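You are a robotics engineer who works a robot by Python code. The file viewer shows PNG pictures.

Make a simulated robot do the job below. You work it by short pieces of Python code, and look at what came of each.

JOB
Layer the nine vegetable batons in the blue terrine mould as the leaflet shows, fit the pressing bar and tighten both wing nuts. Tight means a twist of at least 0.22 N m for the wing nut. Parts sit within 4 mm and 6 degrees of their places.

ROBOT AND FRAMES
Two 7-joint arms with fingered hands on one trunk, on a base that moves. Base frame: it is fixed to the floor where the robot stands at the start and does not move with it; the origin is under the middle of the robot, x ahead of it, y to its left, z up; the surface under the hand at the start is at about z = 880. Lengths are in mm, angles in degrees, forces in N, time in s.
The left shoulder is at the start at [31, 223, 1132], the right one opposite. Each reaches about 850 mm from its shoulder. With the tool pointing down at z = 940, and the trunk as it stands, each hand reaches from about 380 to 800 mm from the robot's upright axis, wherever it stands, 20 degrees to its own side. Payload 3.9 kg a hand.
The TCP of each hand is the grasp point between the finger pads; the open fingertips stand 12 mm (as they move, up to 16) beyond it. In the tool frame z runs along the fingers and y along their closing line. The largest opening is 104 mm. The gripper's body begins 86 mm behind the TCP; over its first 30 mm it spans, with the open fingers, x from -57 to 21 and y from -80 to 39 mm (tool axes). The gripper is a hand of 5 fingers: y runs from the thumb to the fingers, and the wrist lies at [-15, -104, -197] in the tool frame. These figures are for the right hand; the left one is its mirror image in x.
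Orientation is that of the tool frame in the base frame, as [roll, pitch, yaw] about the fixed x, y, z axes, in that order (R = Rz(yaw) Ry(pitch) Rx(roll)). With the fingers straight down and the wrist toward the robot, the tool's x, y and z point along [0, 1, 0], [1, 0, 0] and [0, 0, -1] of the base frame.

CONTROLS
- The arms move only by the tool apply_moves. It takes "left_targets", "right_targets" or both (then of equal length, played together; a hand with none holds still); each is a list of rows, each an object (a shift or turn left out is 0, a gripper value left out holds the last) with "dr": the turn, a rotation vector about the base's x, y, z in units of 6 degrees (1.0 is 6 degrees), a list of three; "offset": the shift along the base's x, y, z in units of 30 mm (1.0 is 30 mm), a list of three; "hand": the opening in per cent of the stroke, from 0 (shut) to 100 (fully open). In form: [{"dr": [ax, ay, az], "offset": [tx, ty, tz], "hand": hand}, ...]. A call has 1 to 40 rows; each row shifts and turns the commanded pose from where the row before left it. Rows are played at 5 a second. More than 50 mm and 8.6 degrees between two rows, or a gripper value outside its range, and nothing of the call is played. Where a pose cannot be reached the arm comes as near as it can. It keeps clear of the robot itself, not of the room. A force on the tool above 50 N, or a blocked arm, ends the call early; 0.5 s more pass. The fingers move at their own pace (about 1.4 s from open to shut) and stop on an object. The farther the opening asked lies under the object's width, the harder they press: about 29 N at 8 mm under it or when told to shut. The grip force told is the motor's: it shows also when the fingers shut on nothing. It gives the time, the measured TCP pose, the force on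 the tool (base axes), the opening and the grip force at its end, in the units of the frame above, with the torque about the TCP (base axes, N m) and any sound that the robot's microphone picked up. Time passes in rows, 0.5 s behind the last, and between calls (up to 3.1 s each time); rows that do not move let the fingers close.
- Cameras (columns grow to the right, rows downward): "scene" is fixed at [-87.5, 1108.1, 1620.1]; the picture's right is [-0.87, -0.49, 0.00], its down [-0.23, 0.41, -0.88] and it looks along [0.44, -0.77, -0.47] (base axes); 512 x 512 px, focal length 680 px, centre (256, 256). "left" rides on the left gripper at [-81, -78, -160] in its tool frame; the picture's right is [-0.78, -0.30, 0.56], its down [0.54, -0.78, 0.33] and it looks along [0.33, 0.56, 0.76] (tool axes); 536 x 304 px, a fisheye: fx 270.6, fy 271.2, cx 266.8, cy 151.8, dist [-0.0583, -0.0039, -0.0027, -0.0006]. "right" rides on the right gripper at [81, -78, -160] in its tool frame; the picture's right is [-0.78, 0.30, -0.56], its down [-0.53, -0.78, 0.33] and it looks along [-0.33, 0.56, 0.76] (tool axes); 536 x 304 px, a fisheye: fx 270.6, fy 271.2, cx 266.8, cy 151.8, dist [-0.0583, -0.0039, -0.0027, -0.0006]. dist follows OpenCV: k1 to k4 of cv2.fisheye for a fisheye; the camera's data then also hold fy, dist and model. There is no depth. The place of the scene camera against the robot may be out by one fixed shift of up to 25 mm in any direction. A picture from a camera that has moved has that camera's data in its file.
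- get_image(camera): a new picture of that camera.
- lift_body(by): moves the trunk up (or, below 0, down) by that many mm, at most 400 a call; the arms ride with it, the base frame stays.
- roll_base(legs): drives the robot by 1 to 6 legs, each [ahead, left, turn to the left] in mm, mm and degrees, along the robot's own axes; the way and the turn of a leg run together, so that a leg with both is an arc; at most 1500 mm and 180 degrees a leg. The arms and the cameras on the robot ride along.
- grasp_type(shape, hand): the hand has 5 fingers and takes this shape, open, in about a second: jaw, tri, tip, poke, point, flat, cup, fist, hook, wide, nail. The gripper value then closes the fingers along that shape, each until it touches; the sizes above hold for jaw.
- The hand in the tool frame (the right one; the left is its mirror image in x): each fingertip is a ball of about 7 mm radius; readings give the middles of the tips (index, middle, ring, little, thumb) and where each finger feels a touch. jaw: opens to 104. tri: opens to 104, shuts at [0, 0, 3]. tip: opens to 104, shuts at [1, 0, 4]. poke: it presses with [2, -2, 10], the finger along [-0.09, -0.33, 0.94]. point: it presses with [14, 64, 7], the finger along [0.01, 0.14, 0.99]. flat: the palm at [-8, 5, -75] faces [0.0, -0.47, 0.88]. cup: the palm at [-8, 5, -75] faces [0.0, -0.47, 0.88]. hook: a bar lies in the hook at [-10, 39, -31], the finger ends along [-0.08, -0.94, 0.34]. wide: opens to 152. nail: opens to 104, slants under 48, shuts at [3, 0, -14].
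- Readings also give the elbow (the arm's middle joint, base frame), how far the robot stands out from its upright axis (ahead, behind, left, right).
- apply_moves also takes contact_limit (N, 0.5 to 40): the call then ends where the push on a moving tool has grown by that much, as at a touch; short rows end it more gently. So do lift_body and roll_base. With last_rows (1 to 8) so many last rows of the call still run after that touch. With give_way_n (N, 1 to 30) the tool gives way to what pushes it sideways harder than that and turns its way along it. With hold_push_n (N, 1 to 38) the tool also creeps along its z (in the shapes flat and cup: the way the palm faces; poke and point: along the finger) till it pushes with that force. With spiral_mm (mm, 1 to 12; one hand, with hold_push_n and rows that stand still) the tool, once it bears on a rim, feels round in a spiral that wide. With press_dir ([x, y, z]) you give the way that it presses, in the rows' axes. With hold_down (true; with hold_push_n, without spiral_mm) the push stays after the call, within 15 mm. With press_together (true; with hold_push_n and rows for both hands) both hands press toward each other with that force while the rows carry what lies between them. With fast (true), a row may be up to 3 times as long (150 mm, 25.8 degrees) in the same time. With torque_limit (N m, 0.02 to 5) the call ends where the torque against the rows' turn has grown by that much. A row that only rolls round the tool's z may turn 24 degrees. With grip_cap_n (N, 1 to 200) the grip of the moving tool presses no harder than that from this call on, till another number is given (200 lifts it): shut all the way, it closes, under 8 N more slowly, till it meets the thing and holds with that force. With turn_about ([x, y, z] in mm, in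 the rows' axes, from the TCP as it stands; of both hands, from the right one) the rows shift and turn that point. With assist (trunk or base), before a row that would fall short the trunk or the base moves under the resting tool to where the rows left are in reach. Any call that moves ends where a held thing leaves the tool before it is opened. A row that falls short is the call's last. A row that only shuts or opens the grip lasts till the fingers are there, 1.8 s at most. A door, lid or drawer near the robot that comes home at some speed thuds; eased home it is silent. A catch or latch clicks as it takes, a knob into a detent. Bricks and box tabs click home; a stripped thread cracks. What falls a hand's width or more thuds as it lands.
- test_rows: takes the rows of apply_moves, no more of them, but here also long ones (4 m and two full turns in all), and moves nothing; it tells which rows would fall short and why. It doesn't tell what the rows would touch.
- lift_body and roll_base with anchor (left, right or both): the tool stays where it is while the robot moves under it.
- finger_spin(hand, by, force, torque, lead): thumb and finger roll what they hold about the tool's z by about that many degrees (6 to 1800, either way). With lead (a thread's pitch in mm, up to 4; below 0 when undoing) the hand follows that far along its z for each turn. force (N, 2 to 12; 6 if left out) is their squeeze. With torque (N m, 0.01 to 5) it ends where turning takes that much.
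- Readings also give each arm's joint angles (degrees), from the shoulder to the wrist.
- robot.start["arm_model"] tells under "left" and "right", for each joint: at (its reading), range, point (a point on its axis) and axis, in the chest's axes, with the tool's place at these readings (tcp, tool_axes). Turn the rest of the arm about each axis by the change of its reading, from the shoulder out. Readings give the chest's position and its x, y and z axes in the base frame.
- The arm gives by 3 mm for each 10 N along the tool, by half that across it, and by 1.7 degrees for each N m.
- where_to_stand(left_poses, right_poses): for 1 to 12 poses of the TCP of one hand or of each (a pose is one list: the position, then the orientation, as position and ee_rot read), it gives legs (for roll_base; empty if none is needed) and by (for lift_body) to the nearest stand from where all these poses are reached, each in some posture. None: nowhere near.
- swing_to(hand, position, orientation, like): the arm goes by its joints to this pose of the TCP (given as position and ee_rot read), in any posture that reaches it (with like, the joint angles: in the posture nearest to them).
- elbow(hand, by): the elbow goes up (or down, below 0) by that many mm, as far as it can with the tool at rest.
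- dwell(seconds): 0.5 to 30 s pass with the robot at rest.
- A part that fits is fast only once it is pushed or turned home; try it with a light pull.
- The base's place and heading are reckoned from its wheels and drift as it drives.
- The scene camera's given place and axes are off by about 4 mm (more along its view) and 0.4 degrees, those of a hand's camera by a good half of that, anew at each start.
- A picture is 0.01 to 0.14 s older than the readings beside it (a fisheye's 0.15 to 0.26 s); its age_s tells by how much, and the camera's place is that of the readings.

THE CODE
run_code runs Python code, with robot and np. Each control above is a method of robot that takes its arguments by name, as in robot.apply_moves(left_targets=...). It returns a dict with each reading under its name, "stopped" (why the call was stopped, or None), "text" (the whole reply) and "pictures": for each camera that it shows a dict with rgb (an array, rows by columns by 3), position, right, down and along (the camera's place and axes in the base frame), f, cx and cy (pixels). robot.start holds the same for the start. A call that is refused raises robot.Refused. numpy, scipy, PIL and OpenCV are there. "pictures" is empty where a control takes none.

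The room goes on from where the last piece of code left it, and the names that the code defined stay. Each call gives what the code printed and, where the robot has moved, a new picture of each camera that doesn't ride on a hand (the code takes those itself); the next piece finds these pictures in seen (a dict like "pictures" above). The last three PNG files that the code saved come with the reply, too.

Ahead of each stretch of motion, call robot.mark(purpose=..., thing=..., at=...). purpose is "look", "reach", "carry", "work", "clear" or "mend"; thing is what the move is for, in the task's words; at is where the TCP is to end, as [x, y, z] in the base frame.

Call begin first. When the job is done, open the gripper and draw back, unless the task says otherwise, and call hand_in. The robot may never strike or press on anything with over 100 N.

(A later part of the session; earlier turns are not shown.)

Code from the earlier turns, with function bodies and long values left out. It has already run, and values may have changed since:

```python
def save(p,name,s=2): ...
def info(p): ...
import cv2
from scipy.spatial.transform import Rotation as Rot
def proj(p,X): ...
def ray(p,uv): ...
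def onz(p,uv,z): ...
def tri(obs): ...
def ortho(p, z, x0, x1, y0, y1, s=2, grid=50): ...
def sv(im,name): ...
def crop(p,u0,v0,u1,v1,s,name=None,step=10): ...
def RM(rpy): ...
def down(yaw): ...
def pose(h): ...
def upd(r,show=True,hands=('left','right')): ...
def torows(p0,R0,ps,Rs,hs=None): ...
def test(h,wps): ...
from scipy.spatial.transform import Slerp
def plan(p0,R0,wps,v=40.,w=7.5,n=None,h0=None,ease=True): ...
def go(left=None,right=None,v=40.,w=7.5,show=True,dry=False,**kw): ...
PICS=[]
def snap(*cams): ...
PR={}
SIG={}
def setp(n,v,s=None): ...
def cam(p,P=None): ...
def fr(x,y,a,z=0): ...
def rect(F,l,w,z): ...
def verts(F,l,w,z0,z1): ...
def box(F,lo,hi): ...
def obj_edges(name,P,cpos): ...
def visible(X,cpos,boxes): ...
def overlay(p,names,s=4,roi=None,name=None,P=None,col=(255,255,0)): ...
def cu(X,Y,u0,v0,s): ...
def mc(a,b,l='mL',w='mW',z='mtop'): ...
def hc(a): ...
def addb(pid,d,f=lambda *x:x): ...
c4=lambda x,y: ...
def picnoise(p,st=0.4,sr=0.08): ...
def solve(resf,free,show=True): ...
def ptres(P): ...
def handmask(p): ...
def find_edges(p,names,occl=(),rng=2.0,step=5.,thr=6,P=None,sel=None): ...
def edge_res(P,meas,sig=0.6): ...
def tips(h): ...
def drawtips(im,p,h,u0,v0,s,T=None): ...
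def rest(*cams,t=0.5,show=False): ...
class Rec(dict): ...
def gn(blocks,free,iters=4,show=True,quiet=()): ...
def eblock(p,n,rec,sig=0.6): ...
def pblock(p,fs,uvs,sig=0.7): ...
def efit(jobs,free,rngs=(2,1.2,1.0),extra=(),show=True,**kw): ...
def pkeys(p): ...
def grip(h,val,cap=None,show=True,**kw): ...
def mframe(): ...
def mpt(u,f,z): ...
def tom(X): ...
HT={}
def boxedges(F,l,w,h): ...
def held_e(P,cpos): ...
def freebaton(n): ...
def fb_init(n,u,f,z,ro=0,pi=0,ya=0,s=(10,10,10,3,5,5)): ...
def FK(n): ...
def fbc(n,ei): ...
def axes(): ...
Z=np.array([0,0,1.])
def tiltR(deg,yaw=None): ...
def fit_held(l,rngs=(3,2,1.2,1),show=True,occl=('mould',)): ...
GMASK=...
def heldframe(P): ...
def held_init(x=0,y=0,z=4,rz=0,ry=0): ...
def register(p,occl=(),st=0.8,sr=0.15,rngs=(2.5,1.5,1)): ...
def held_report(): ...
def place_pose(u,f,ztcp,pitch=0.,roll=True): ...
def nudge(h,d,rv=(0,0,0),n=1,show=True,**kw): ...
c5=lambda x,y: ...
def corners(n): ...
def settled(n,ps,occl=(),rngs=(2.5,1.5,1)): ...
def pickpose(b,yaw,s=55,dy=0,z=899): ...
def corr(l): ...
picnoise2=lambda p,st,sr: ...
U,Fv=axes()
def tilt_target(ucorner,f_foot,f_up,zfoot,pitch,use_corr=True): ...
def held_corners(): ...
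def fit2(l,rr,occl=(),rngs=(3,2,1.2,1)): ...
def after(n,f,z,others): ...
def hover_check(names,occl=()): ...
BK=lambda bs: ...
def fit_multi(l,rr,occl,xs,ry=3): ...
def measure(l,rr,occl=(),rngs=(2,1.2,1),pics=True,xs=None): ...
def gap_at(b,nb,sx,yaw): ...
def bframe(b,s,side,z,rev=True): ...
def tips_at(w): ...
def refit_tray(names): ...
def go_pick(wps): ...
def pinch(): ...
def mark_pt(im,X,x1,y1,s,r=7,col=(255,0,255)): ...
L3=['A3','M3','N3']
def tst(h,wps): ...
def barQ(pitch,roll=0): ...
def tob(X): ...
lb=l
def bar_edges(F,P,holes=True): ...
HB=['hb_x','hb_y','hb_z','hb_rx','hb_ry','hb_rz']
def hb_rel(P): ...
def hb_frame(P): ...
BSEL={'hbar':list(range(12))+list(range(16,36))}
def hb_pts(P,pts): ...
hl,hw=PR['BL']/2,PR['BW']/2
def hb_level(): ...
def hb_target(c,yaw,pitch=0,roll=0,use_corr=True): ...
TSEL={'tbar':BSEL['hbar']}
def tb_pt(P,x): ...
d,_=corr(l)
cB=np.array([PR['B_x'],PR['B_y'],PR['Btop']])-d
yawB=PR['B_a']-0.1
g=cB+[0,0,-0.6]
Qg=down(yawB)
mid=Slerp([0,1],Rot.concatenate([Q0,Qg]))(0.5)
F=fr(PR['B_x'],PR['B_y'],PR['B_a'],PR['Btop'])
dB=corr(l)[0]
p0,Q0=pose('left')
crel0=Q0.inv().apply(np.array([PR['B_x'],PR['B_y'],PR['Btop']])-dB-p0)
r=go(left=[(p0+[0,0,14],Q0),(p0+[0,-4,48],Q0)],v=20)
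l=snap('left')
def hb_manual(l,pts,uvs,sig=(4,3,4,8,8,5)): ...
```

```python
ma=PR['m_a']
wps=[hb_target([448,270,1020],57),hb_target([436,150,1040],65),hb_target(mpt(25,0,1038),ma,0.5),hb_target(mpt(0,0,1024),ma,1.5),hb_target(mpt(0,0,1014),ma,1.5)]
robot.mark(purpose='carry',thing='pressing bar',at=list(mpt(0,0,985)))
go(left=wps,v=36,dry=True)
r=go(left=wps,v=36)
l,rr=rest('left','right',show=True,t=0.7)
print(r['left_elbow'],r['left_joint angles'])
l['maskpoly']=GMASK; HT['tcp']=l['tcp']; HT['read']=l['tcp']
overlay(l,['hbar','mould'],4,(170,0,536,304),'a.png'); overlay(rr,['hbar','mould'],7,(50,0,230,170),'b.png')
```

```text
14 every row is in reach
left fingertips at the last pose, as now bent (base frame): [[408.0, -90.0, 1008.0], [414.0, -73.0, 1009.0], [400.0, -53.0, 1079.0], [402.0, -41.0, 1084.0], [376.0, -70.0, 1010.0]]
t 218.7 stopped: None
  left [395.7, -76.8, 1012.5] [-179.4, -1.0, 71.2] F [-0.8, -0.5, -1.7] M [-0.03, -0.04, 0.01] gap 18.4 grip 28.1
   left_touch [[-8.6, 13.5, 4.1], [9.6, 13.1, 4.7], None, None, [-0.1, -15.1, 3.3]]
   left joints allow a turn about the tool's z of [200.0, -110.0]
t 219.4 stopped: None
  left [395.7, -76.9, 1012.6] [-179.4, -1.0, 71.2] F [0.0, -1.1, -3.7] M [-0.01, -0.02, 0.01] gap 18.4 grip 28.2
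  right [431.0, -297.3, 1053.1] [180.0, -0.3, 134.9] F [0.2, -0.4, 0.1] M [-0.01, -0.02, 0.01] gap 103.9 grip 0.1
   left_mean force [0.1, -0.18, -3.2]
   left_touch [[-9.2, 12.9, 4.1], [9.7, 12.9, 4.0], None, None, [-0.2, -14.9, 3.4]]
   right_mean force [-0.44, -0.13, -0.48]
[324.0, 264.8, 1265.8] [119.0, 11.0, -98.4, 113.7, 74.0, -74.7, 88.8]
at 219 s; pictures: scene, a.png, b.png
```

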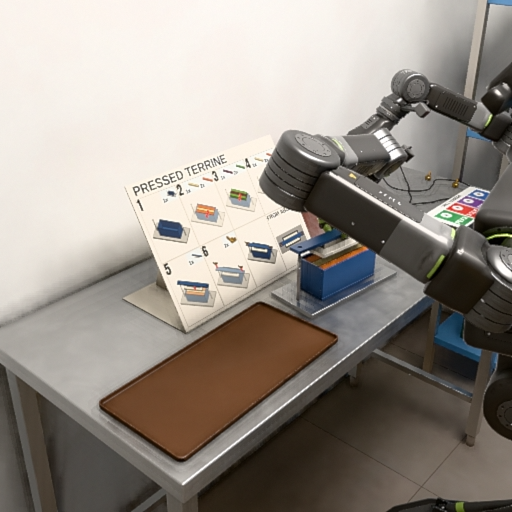

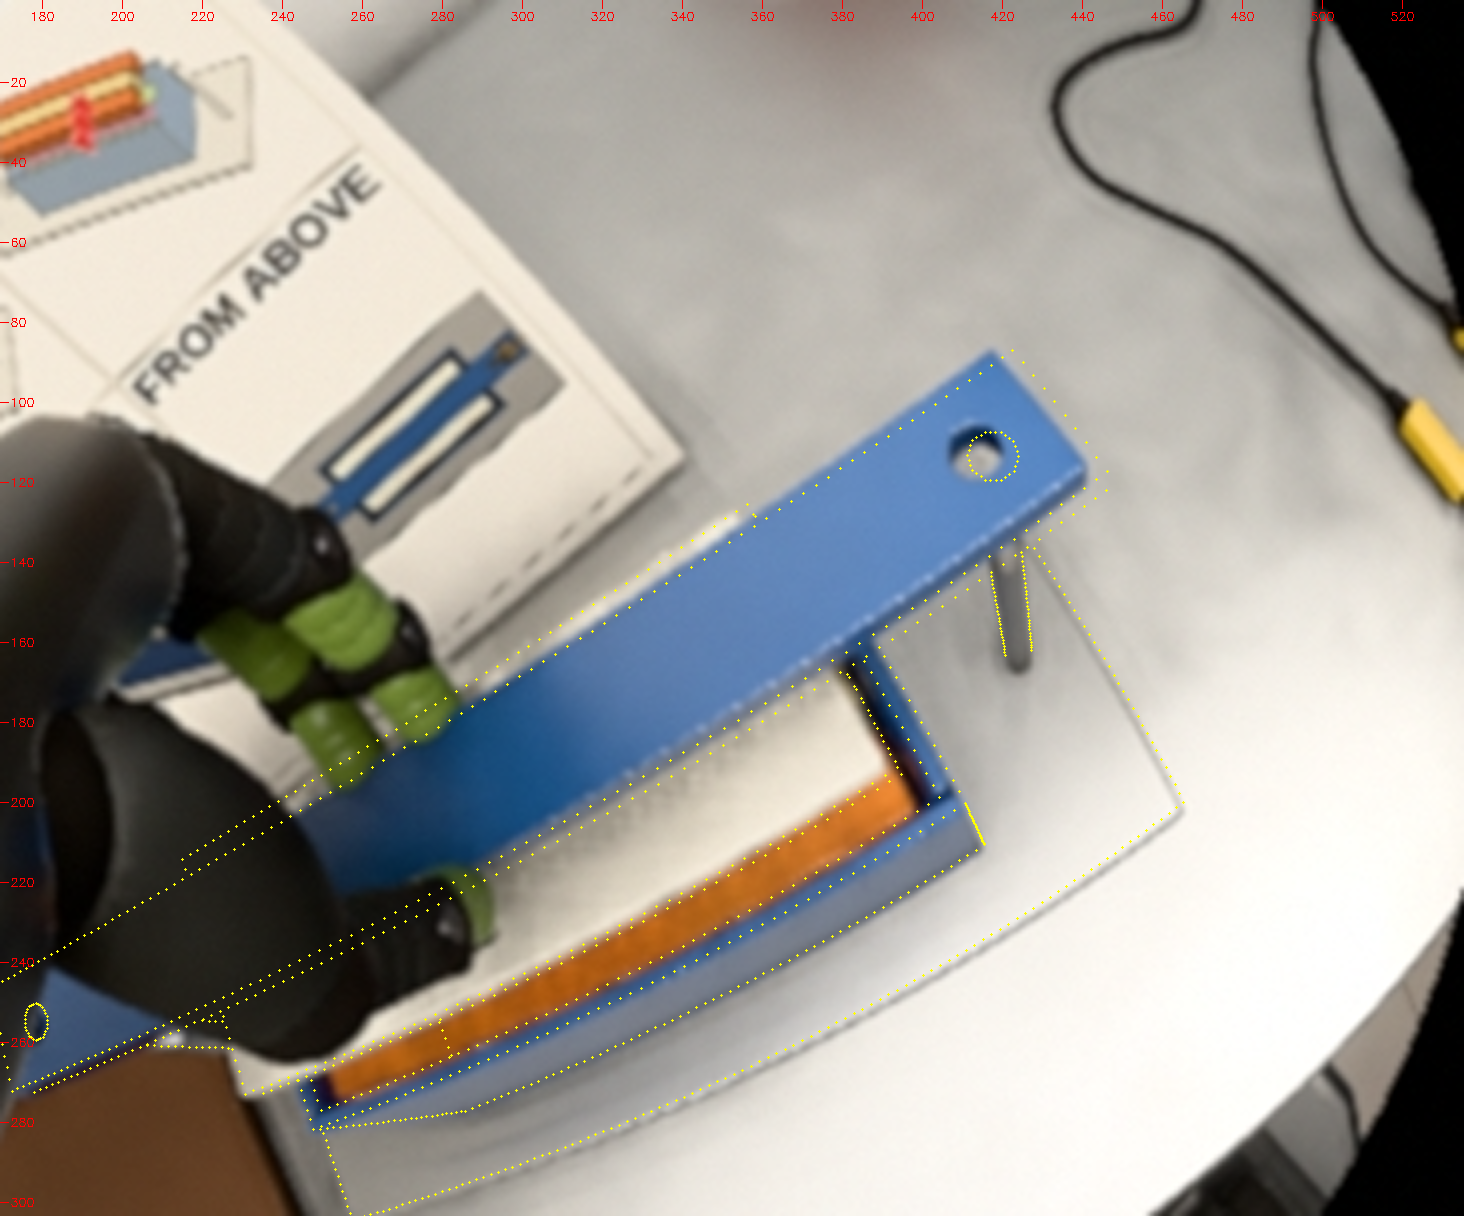

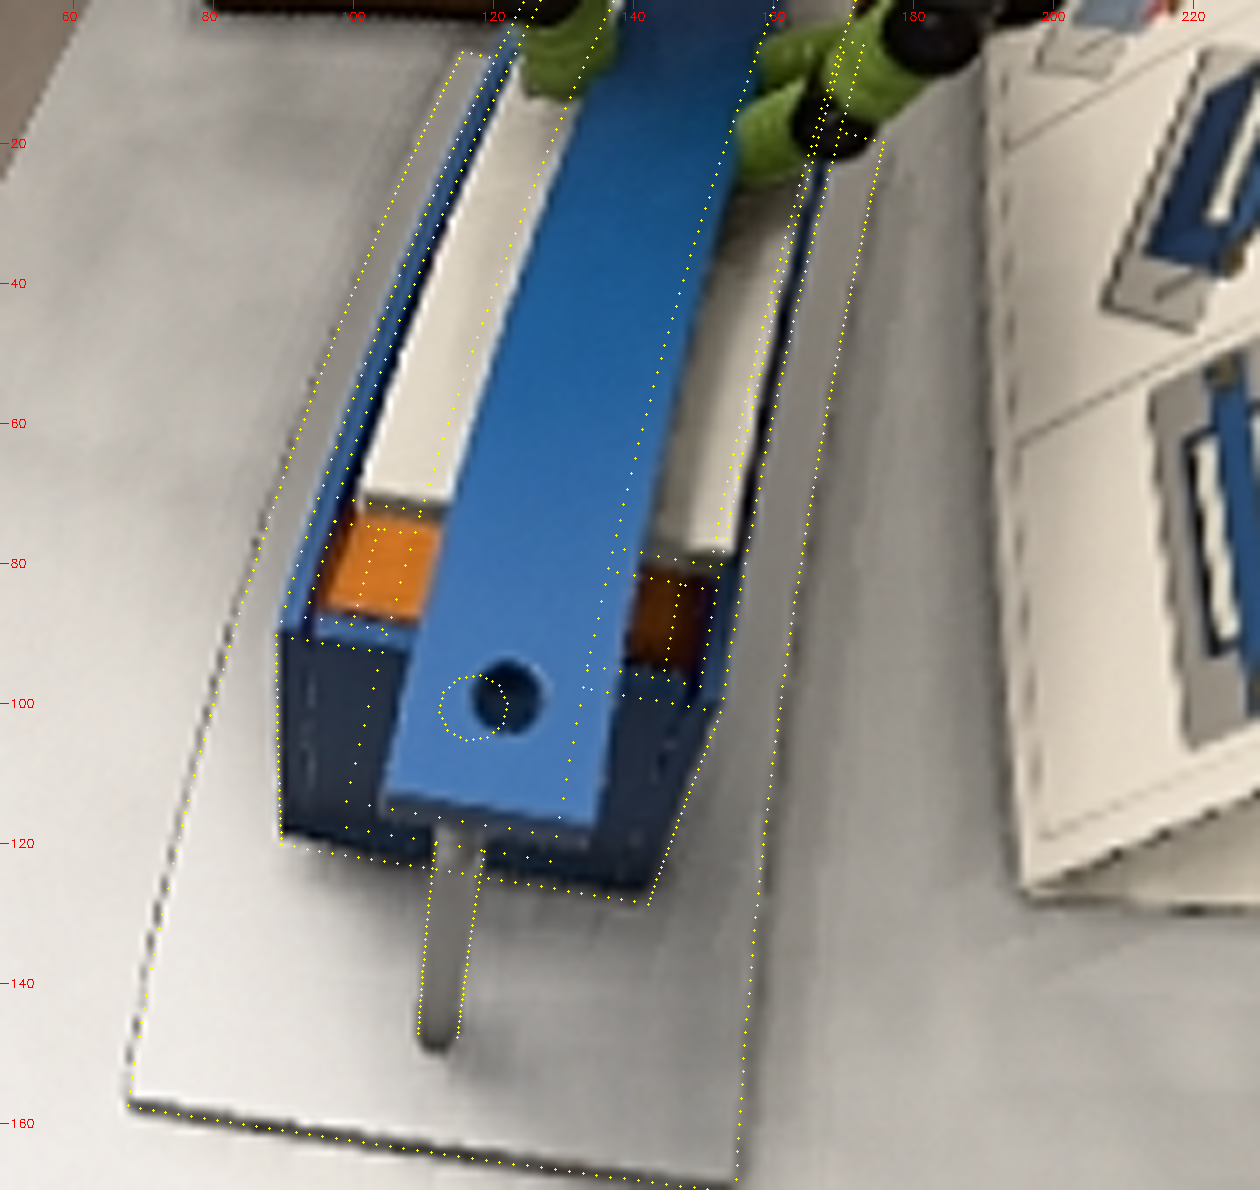

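```python
RMASK=[[(120,0),(185,0),(185,30),(152,30),(150,14),(134,16),(120,16)]]
MS2={'mould':list(range(24))}
def hb_measure(l,rr,man=None,rngs=(2.5,1.5,1.2,1),pics=True,reg=(2.5,1.5,1)):
    HT['tcp']=l['tcp']; HT['read']=l['tcp']; l['maskpoly']=GMASK+[[(0,304),(0,200),(245,200),(250,304)]]*0; rr['maskpoly']=RMASK
    picnoise(l,1.0,0.15); picnoise(rr,0.8,0.15)
    occ=['hbar']+L3
    for rep in range(2):
        for p in(l,rr): efit([(p,['mould'],occ)],pkeys(p),rngs=reg if rep==0 else (1.2,1),sel=MS2,show=False,step=3.)
        d,rv=corr(l); p,Q=l['tcp']; HT['tcp']=(p+d,Rot.from_rotvec(rv,degrees=True)*Q)
        for k,s_ in zip(HB,(2,1.5,2,2,1.5,1.5)): SIG[k]=(PR[k],s_)
        if man and rep==0:
            gn([pblock(p,[(lambda P,x=x:hb_pts(P,[x])[0]) for x in X],uv) for p,X,uv in man],HB,6,False)
        efit([(l,['hbar']),(rr,['hbar'])],HB,rngs=rngs if rep==0 else (1.2,1),step=2.5,sel=BSEL,show=rep==1)
    print(' corr',d.round(2),rv.round(2),'right',np.round([PR[k] for k in pkeys(rr)],2))
    hb_rep()
    if pics: overlay(l,['hbar','mould'],7,(290,70,490,240),'a.png'); overlay(rr,['hbar','mould'],9,(70,30,190,170),'b.png')
def hb_rep():
    F=hb_frame(PR); H=tom(hb_pts(PR,[(-PR['HD'],0,-7),(PR['HD'],0,-7)]))
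    print(' hole undersides (u,f,z)',H[0].round(2),H[1].round(2),'pitch',np.degrees(np.arcsin(F[1][2,0])).round(2),'roll(near side up)',np.degrees(np.arcsin(F[1][2,1])).round(2)); return H
man=[(l,[(-hl,-hw,0),(-hl,hw,0),(-114.8,0,0),(-74.4,29.3,-20.5)],[(417.3,87),(441,116),(413.5,112.5),(389.5,192)]),(rr,[(-hl,-hw,0),(-hl,hw,0),(-114.8,0,0)],[(134.7,117.5),(104,112.5),(122,99)])]
hb_measure(l,rr,man,rngs=(1.5,1.2,1))
```

```text
n 422 med 0.202 hb_x=0.63±0.08 hb_y=1.65±0.07 hb_z=-3.66±0.15 hb_rx=0.27±0.16 hb_ry=-0.70±0.09 hb_rz=0.74±0.05
 corr [ 0.55 -0.72  0.18] [-0.09 -0.25 -0.06] right [ 0.2   0.47 -0.05 -0.2  -0.03 -0.01]
 hole undersides (u,f,z) [-113.61    3.03 1002.03] [ 115.9     0.31 1007.64] pitch 1.4 roll(near side up) 0.59
at 219 s; pictures: a.png, b.png
```

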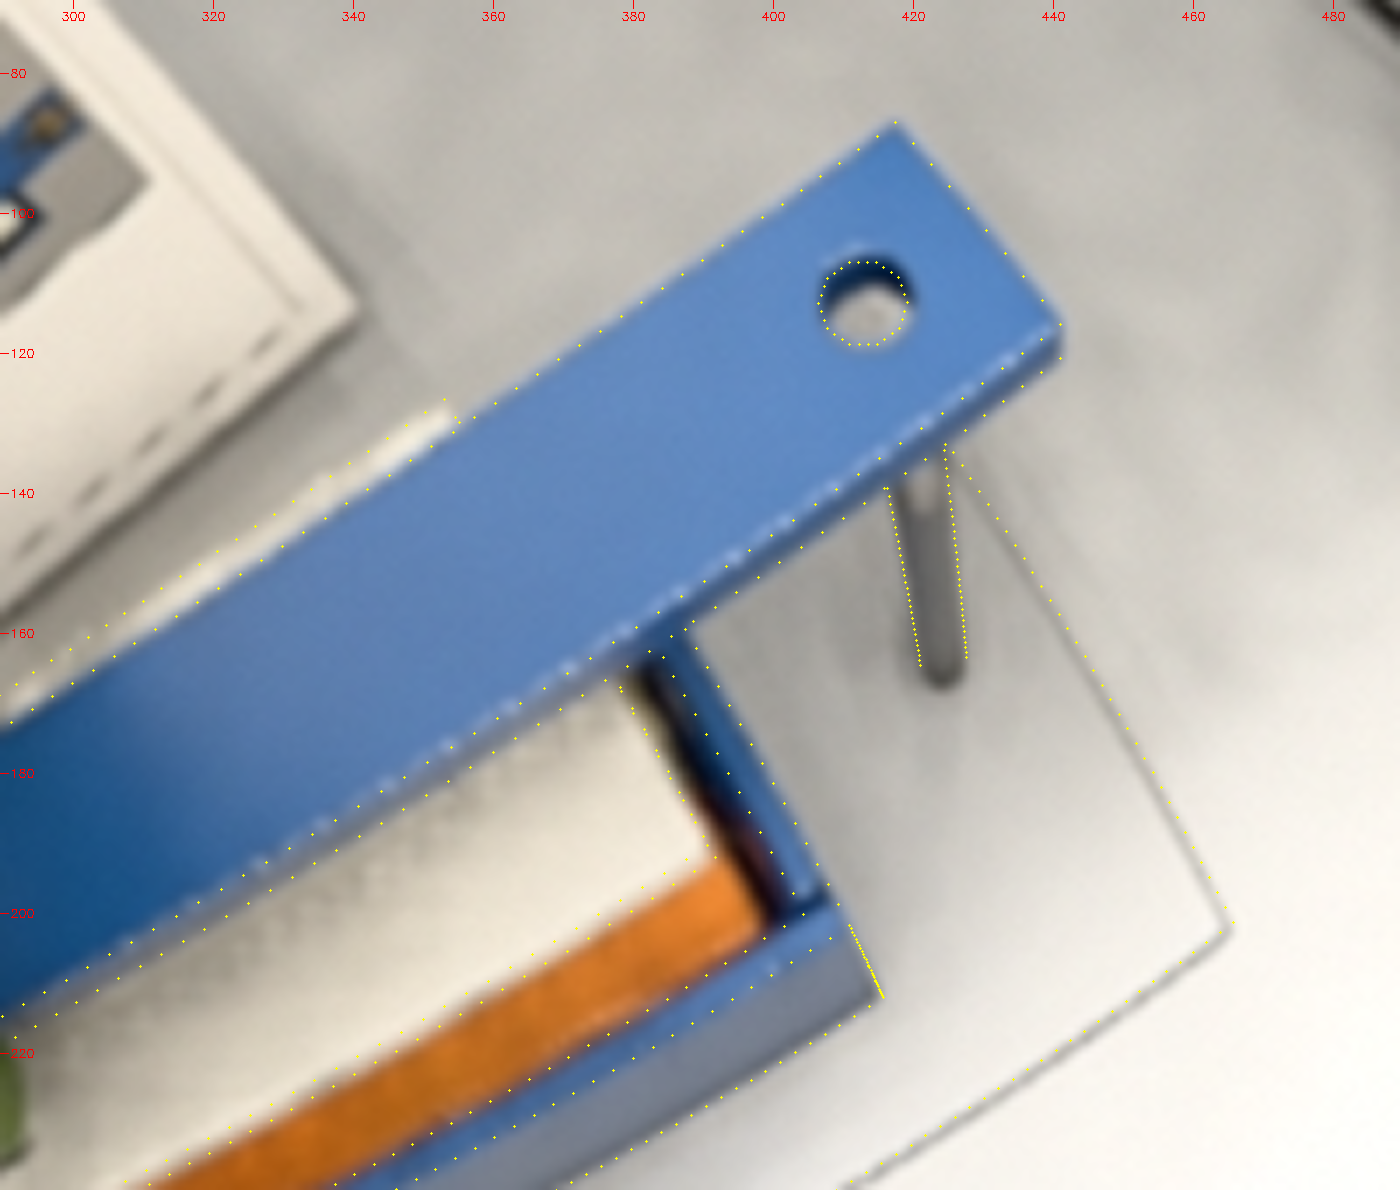

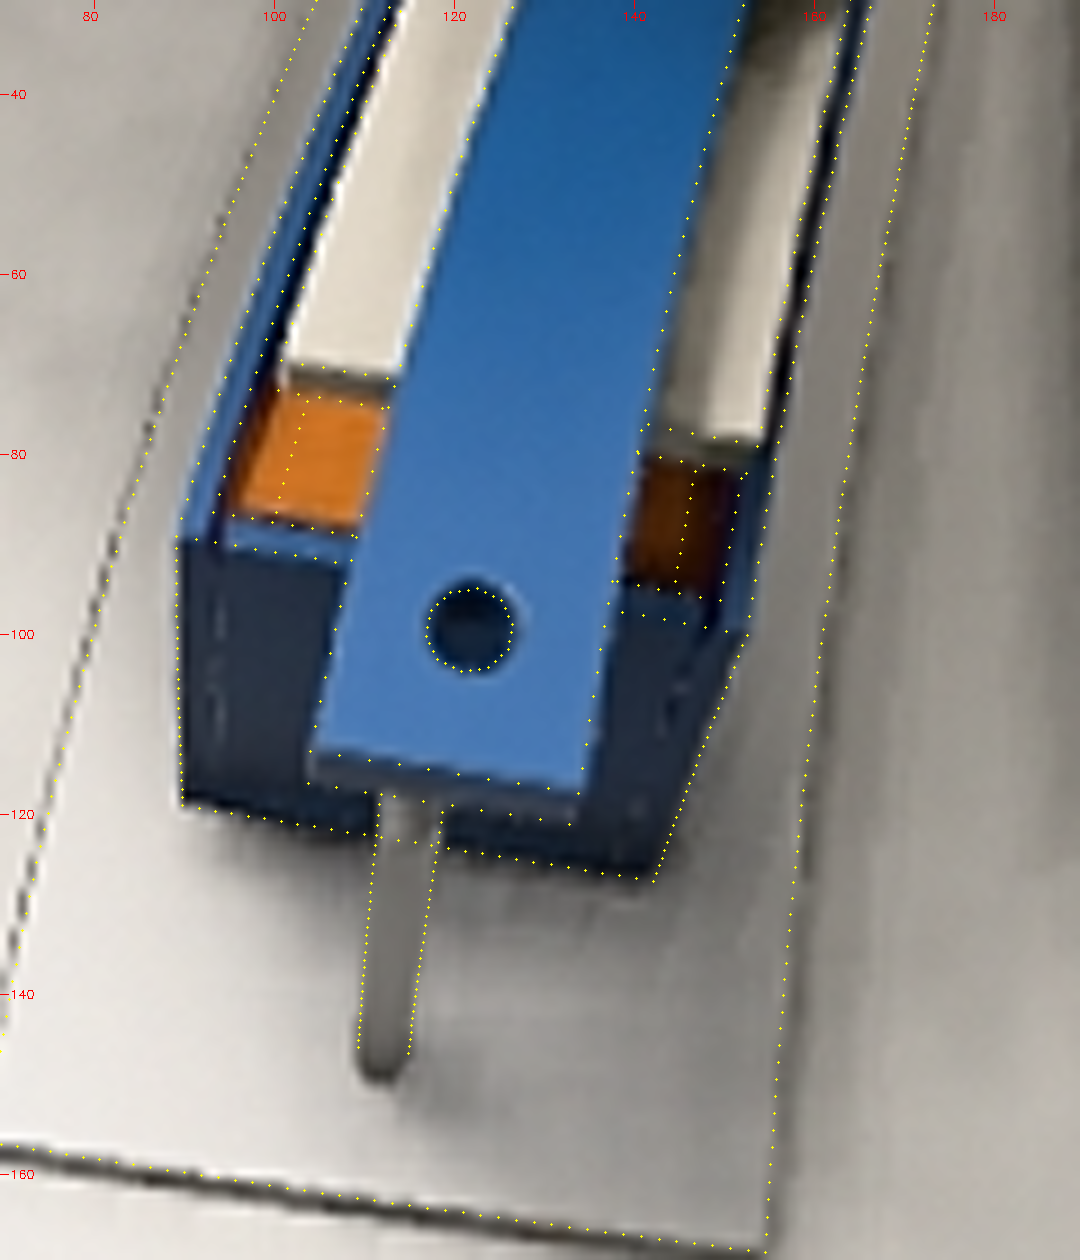

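```python
lh,rh=l,rr
ims=[]
for i in (95,96,101,102,104,105,110,111):
    p=PICS[i]; q=cam(p); uv=proj(q,mpt(-PR['sD'],0,PR['stop'])); u0,v0=int(uv[0])-12,int(uv[1])-12
    im=crop(p,u0,v0,u0+24,v0+24,14,step=0)
    an=np.linspace(0,2*np.pi,30)
    for u,v in proj(q,mpt(-PR['sD'],0,PR['stop'])+3.8*np.stack([np.cos(an),np.sin(an),0*an],1)): cv2.circle(im,(int((u-u0+.5)*14),int((v-v0+.5)*14)),1,(255,0,0),-1)
    ims.append(im); print(i,p['cam'],uv.round(1))
sv(np.vstack([np.hstack(ims[0::2]),np.hstack(ims[1::2])]),'a.png')
```

```text
95 left [486.6  65.1]
96 right [117.2 106.7]
101 left [487.6  75.9]
102 right [117.3 106.6]
104 left [465.1  48.7]
105 right [117.3 106.6]
110 left [467.7  49.1]
111 right [117.3 106.6]
at 219 s; pictures: a.png
```

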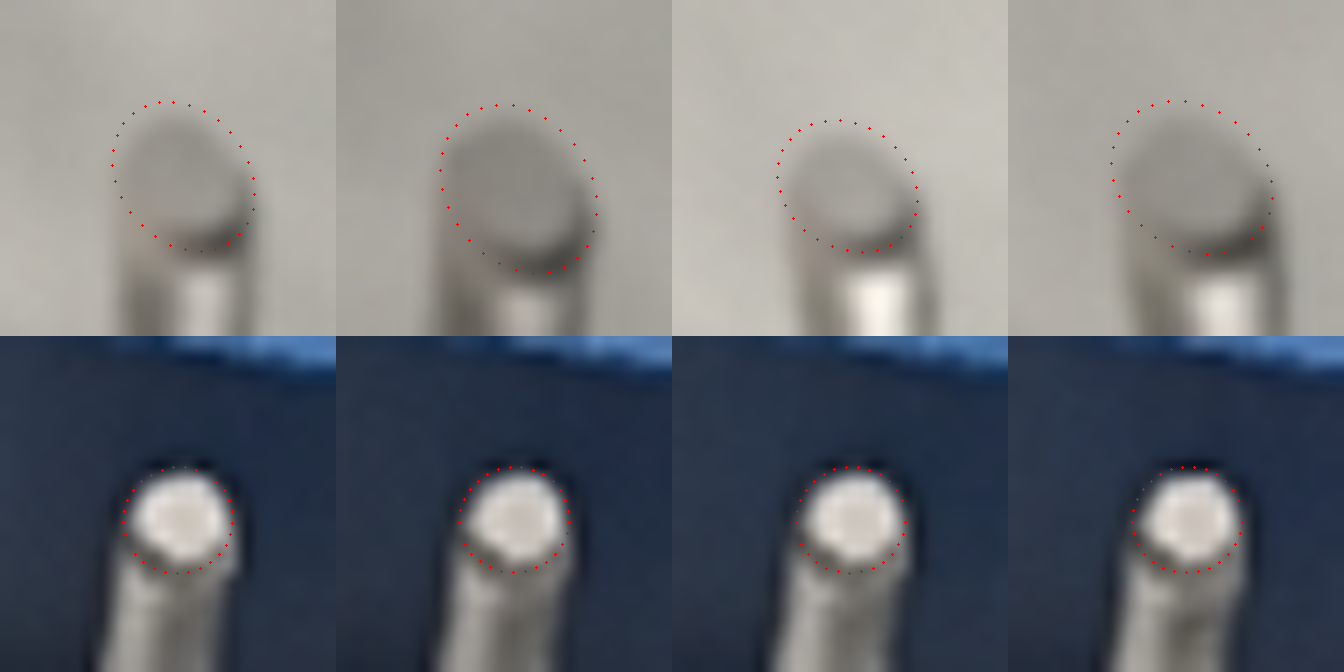

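```python
r=nudge('left',-1.1*U-1.65*Fv-3.6*Z,rv=np.array([0,0,-0.68])-0.5*U,contact_limit=2)
l,rr=rest('left','right',show=True,t=0.6)
hb_measure(l,rr)
```

```text
t 220.1 stopped: None
  left [395.5, -75.8, 1009.9] [-179.6, -1.5, 70.7] F [-0.2, 0.4, -4.1] M [0.0, -0.06, -0.01] gap 18.4 grip 28.0
   left_touch [[-9.1, 12.2, 4.4], [9.7, 13.2, 3.7], None, None, [0.3, -15.2, 3.1]]
   left joints allow a turn about the tool's z of [220.0, -110.0]
t 220.7 stopped: None
  left [395.7, -75.7, 1009.9] [-179.6, -1.4, 70.8] F [0.0, 0.6, -2.6] M [0.03, -0.03, -0.01] gap 18.4 grip 28.3
  right [430.9, -297.3, 1053.1] [180.0, -0.3, 134.9] F [0.0, -0.1, -0.3] M [0.0, 0.01, -0.02] gap 103.9 grip 0.0
   left_mean force [0.15, -0.24, -3.01]
   left_touch [[-8.7, 12.2, 4.5], [10.6, 14.1, 3.9], None, None, [0.5, -15.4, 3.1]]
   right_mean force [-0.38, -0.07, -0.37]
n 423 med 0.212 hb_x=-1.75±0.09 hb_y=2.83±0.07 hb_z=-4.43±0.15 hb_rx=0.02±0.17 hb_ry=-0.63±0.09 hb_rz=0.65±0.05
 corr [ 0.86 -0.11  0.59] [-0.01 -0.25 -0.13] right [ 0.35  0.68 -0.5  -0.16 -0.02 -0.01]
 hole undersides (u,f,z) [-114.07    0.5   998.12] [ 115.41   -0.03 1005.34] pitch 1.8 roll(near side up) 0.17
at 221 s; pictures: scene, a.png, b.png
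```

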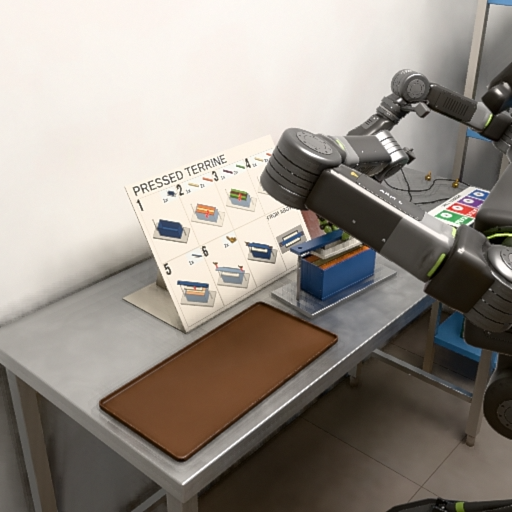

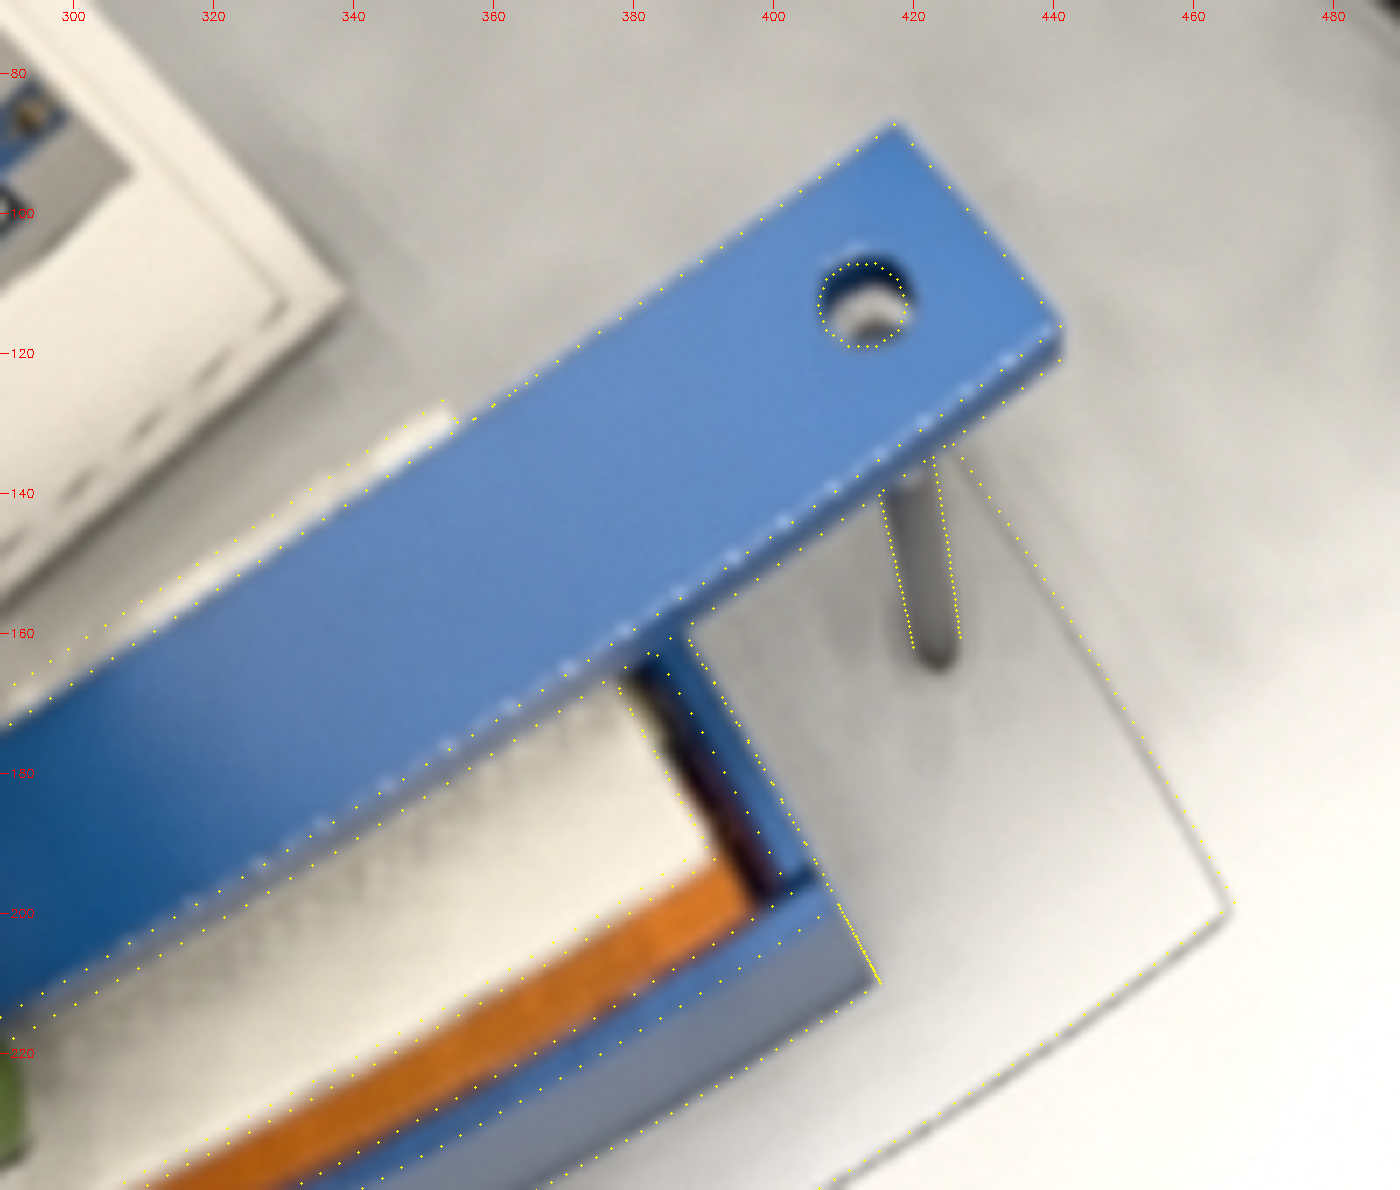

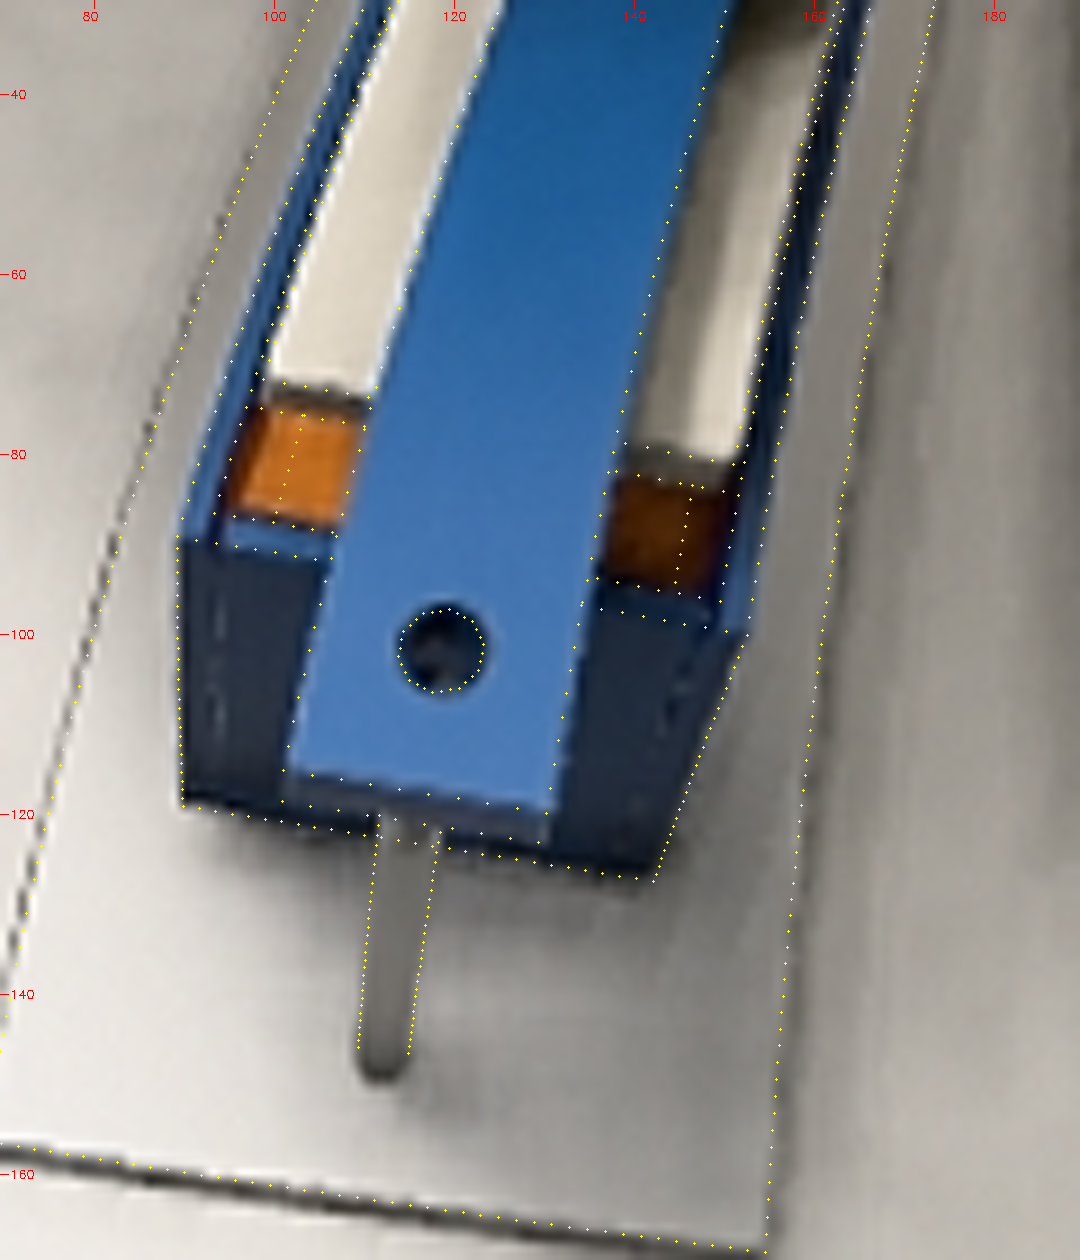

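```python
robot.mark(purpose='work',thing='pressing bar',at=list(mpt(0,0,985)))
rows=[{'offset':list((-0.6*U-0.25*Fv-0.4*Z)/30),'dr':[0,0,-0.1/6]}]+[{'offset':list(-3*Z/30)} for i in range(4)]
r=upd(robot.apply_moves(left_targets=rows,contact_limit=2),hands=('left',))
l,rr=rest('left','right',show=True,t=0.6)
hb_measure(l,rr,rngs=(3.5,2,1.2,1))
```

```text
t 222.1 stopped: None
  left [392.8, -78.5, 997.0] [-179.9, -1.1, 70.3] F [0.4, 1.8, -2.5] M [0.01, 0.02, -0.01] gap 18.4 grip 27.5
   left_touch [[-9.5, 12.9, 3.7], [10.1, 12.9, 3.3], None, None, [-0.1, -15.8, 3.2]]
   left joints allow a turn about the tool's z of [220.0, -110.0]
t 222.7 stopped: None
  left [392.8, -78.5, 997.0] [-179.9, -1.1, 70.3] F [2.2, 1.5, -3.3] M [0.02, -0.01, 0.03] gap 18.4 grip 28.2
  right [431.1, -297.1, 1053.1] [-179.9, -0.3, 134.9] F [0.1, -0.1, -0.1] M [0.06, 0.0, 0.0] gap 103.9 grip 0.0
   left_mean force [1.31, 1.74, -2.54]
   left_touch [[-9.5, 13.0, 3.5], [9.5, 12.8, 4.0], None, None, [0.3, -15.8, 2.4]]
   right_mean force [0.06, -0.46, -0.23]
n 287 med 0.168 hb_x=-0.56±0.12 hb_y=0.55±0.06 hb_z=-7.00±0.14 hb_rx=1.55±0.18 hb_ry=-0.62±0.11 hb_rz=0.29±0.05
 corr [0.03 0.77 0.32] [-0.06 -0.24 -0.03] right [-0.05  0.1  -0.16 -0.23  0.01 -0.08]
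 hole undersides (u,f,z) [-115.97   -1.81  983.12] [113.54   0.75 988.92] pitch 1.45 roll(near side up) 1.4
at 223 s; pictures: scene, a.png, b.png
```

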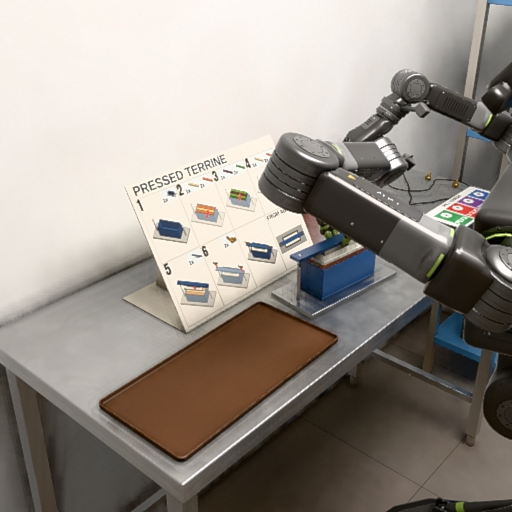

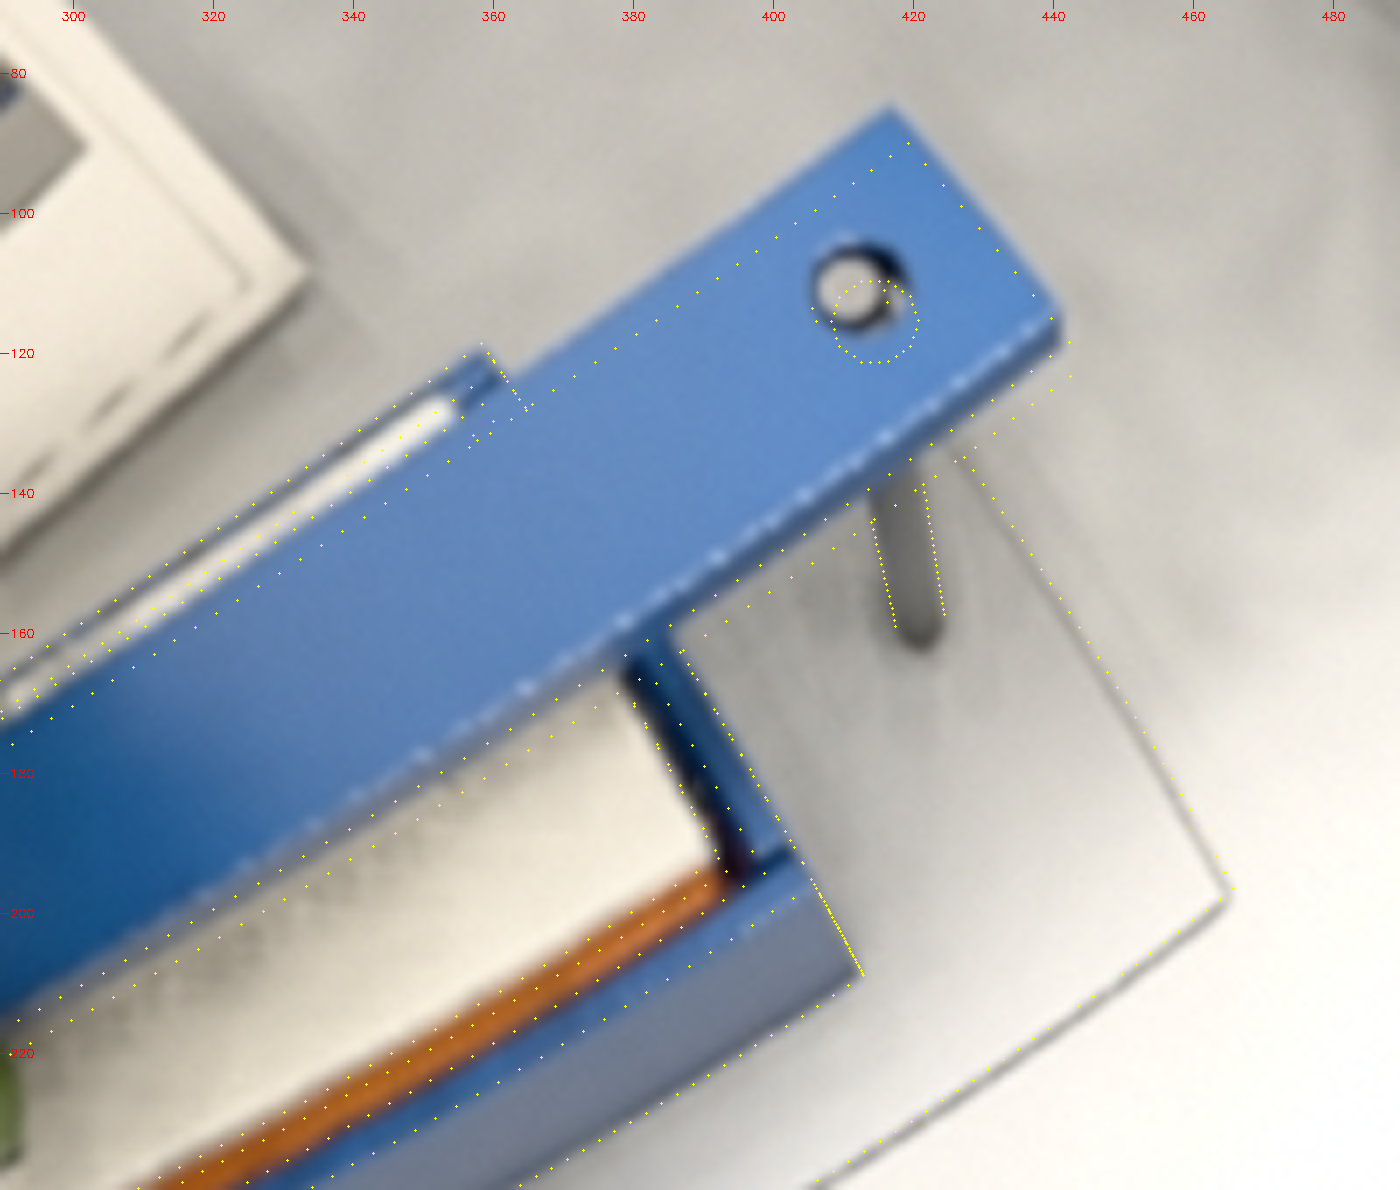

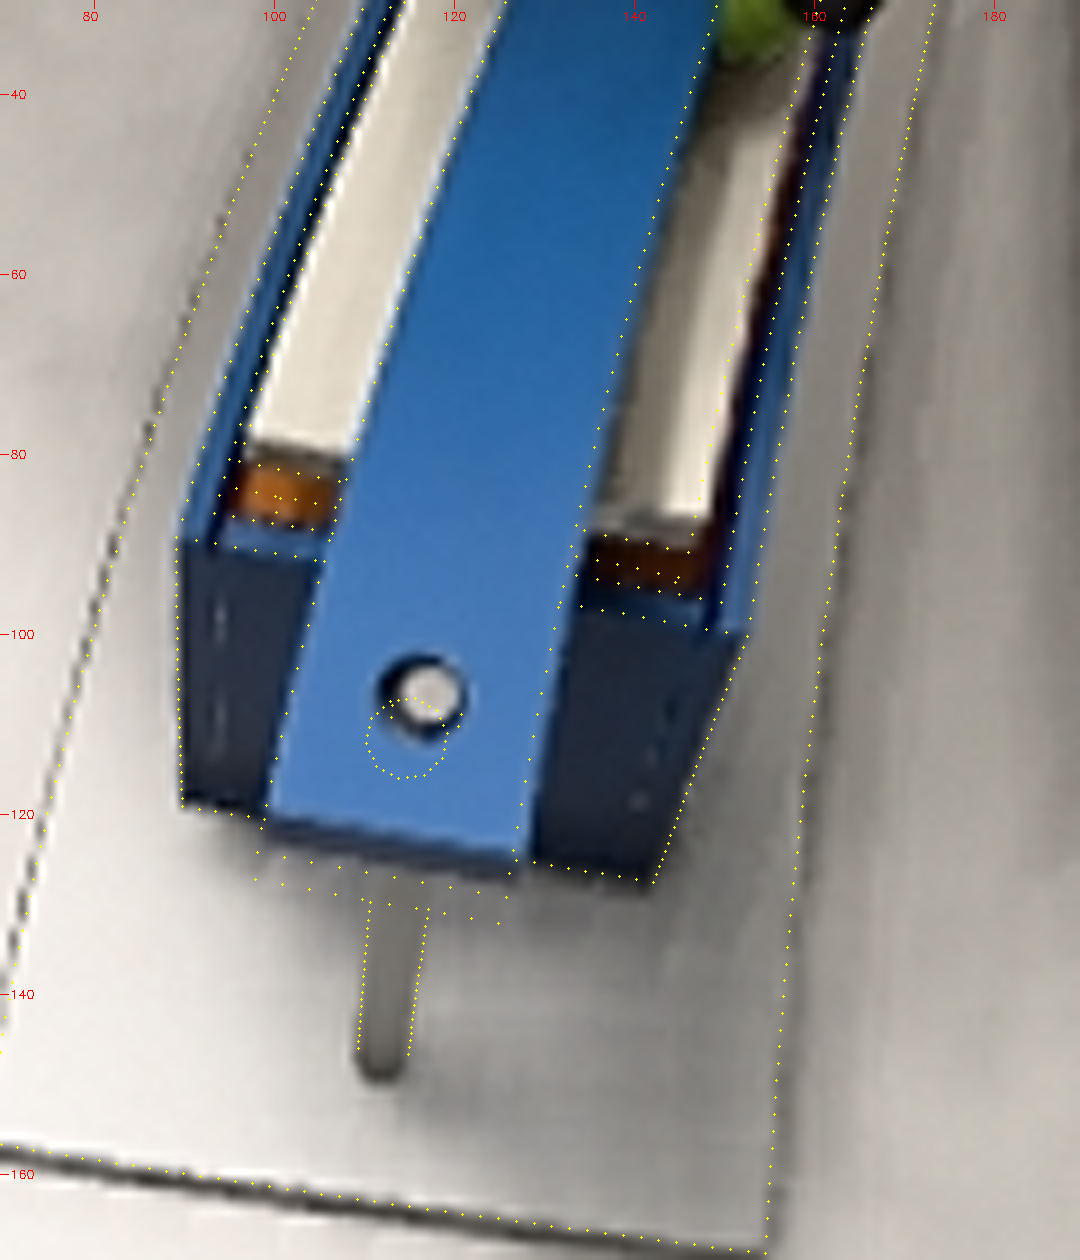

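```python
man=[(l,[(-hl,-hw,0),(-hl,hw,0),(-114.8,0,0),(-74.4,29.3,-20.5)],[(416.8,84),(441,114),(412.7,110.5),(392,191)]),(rr,[(-hl,-hw,0),(-hl,hw,0),(-114.8,0,0)],[(128,124.3),(99.3,119.7),(116.4,107)])]
for k,v in zip(HB,(0,2,-3.5,0,-0.6,0.6)): PR[k]=v
hb_measure(l,rr,man,rngs=(1.5,1.2,1))
s=snap('scene'); overlay(s,['hbar','mould'],12,(270,220,400,320),'c.png')
```

```text
n 435 med 0.193 hb_x=0.39±0.08 hb_y=0.44±0.07 hb_z=-4.01±0.12 hb_rx=0.34±0.15 hb_ry=1.29±0.07 hb_rz=0.41±0.05
 corr [0.02 0.76 0.32] [-0.06 -0.25 -0.03] right [-0.06  0.12 -0.16 -0.23  0.02 -0.08]
 hole undersides (u,f,z) [-115.34   -1.3   989.94] [114.25   0.76 988.1 ] pitch -0.46 roll(near side up) 0.19
at 223 s; pictures: a.png, b.png, c.png
```

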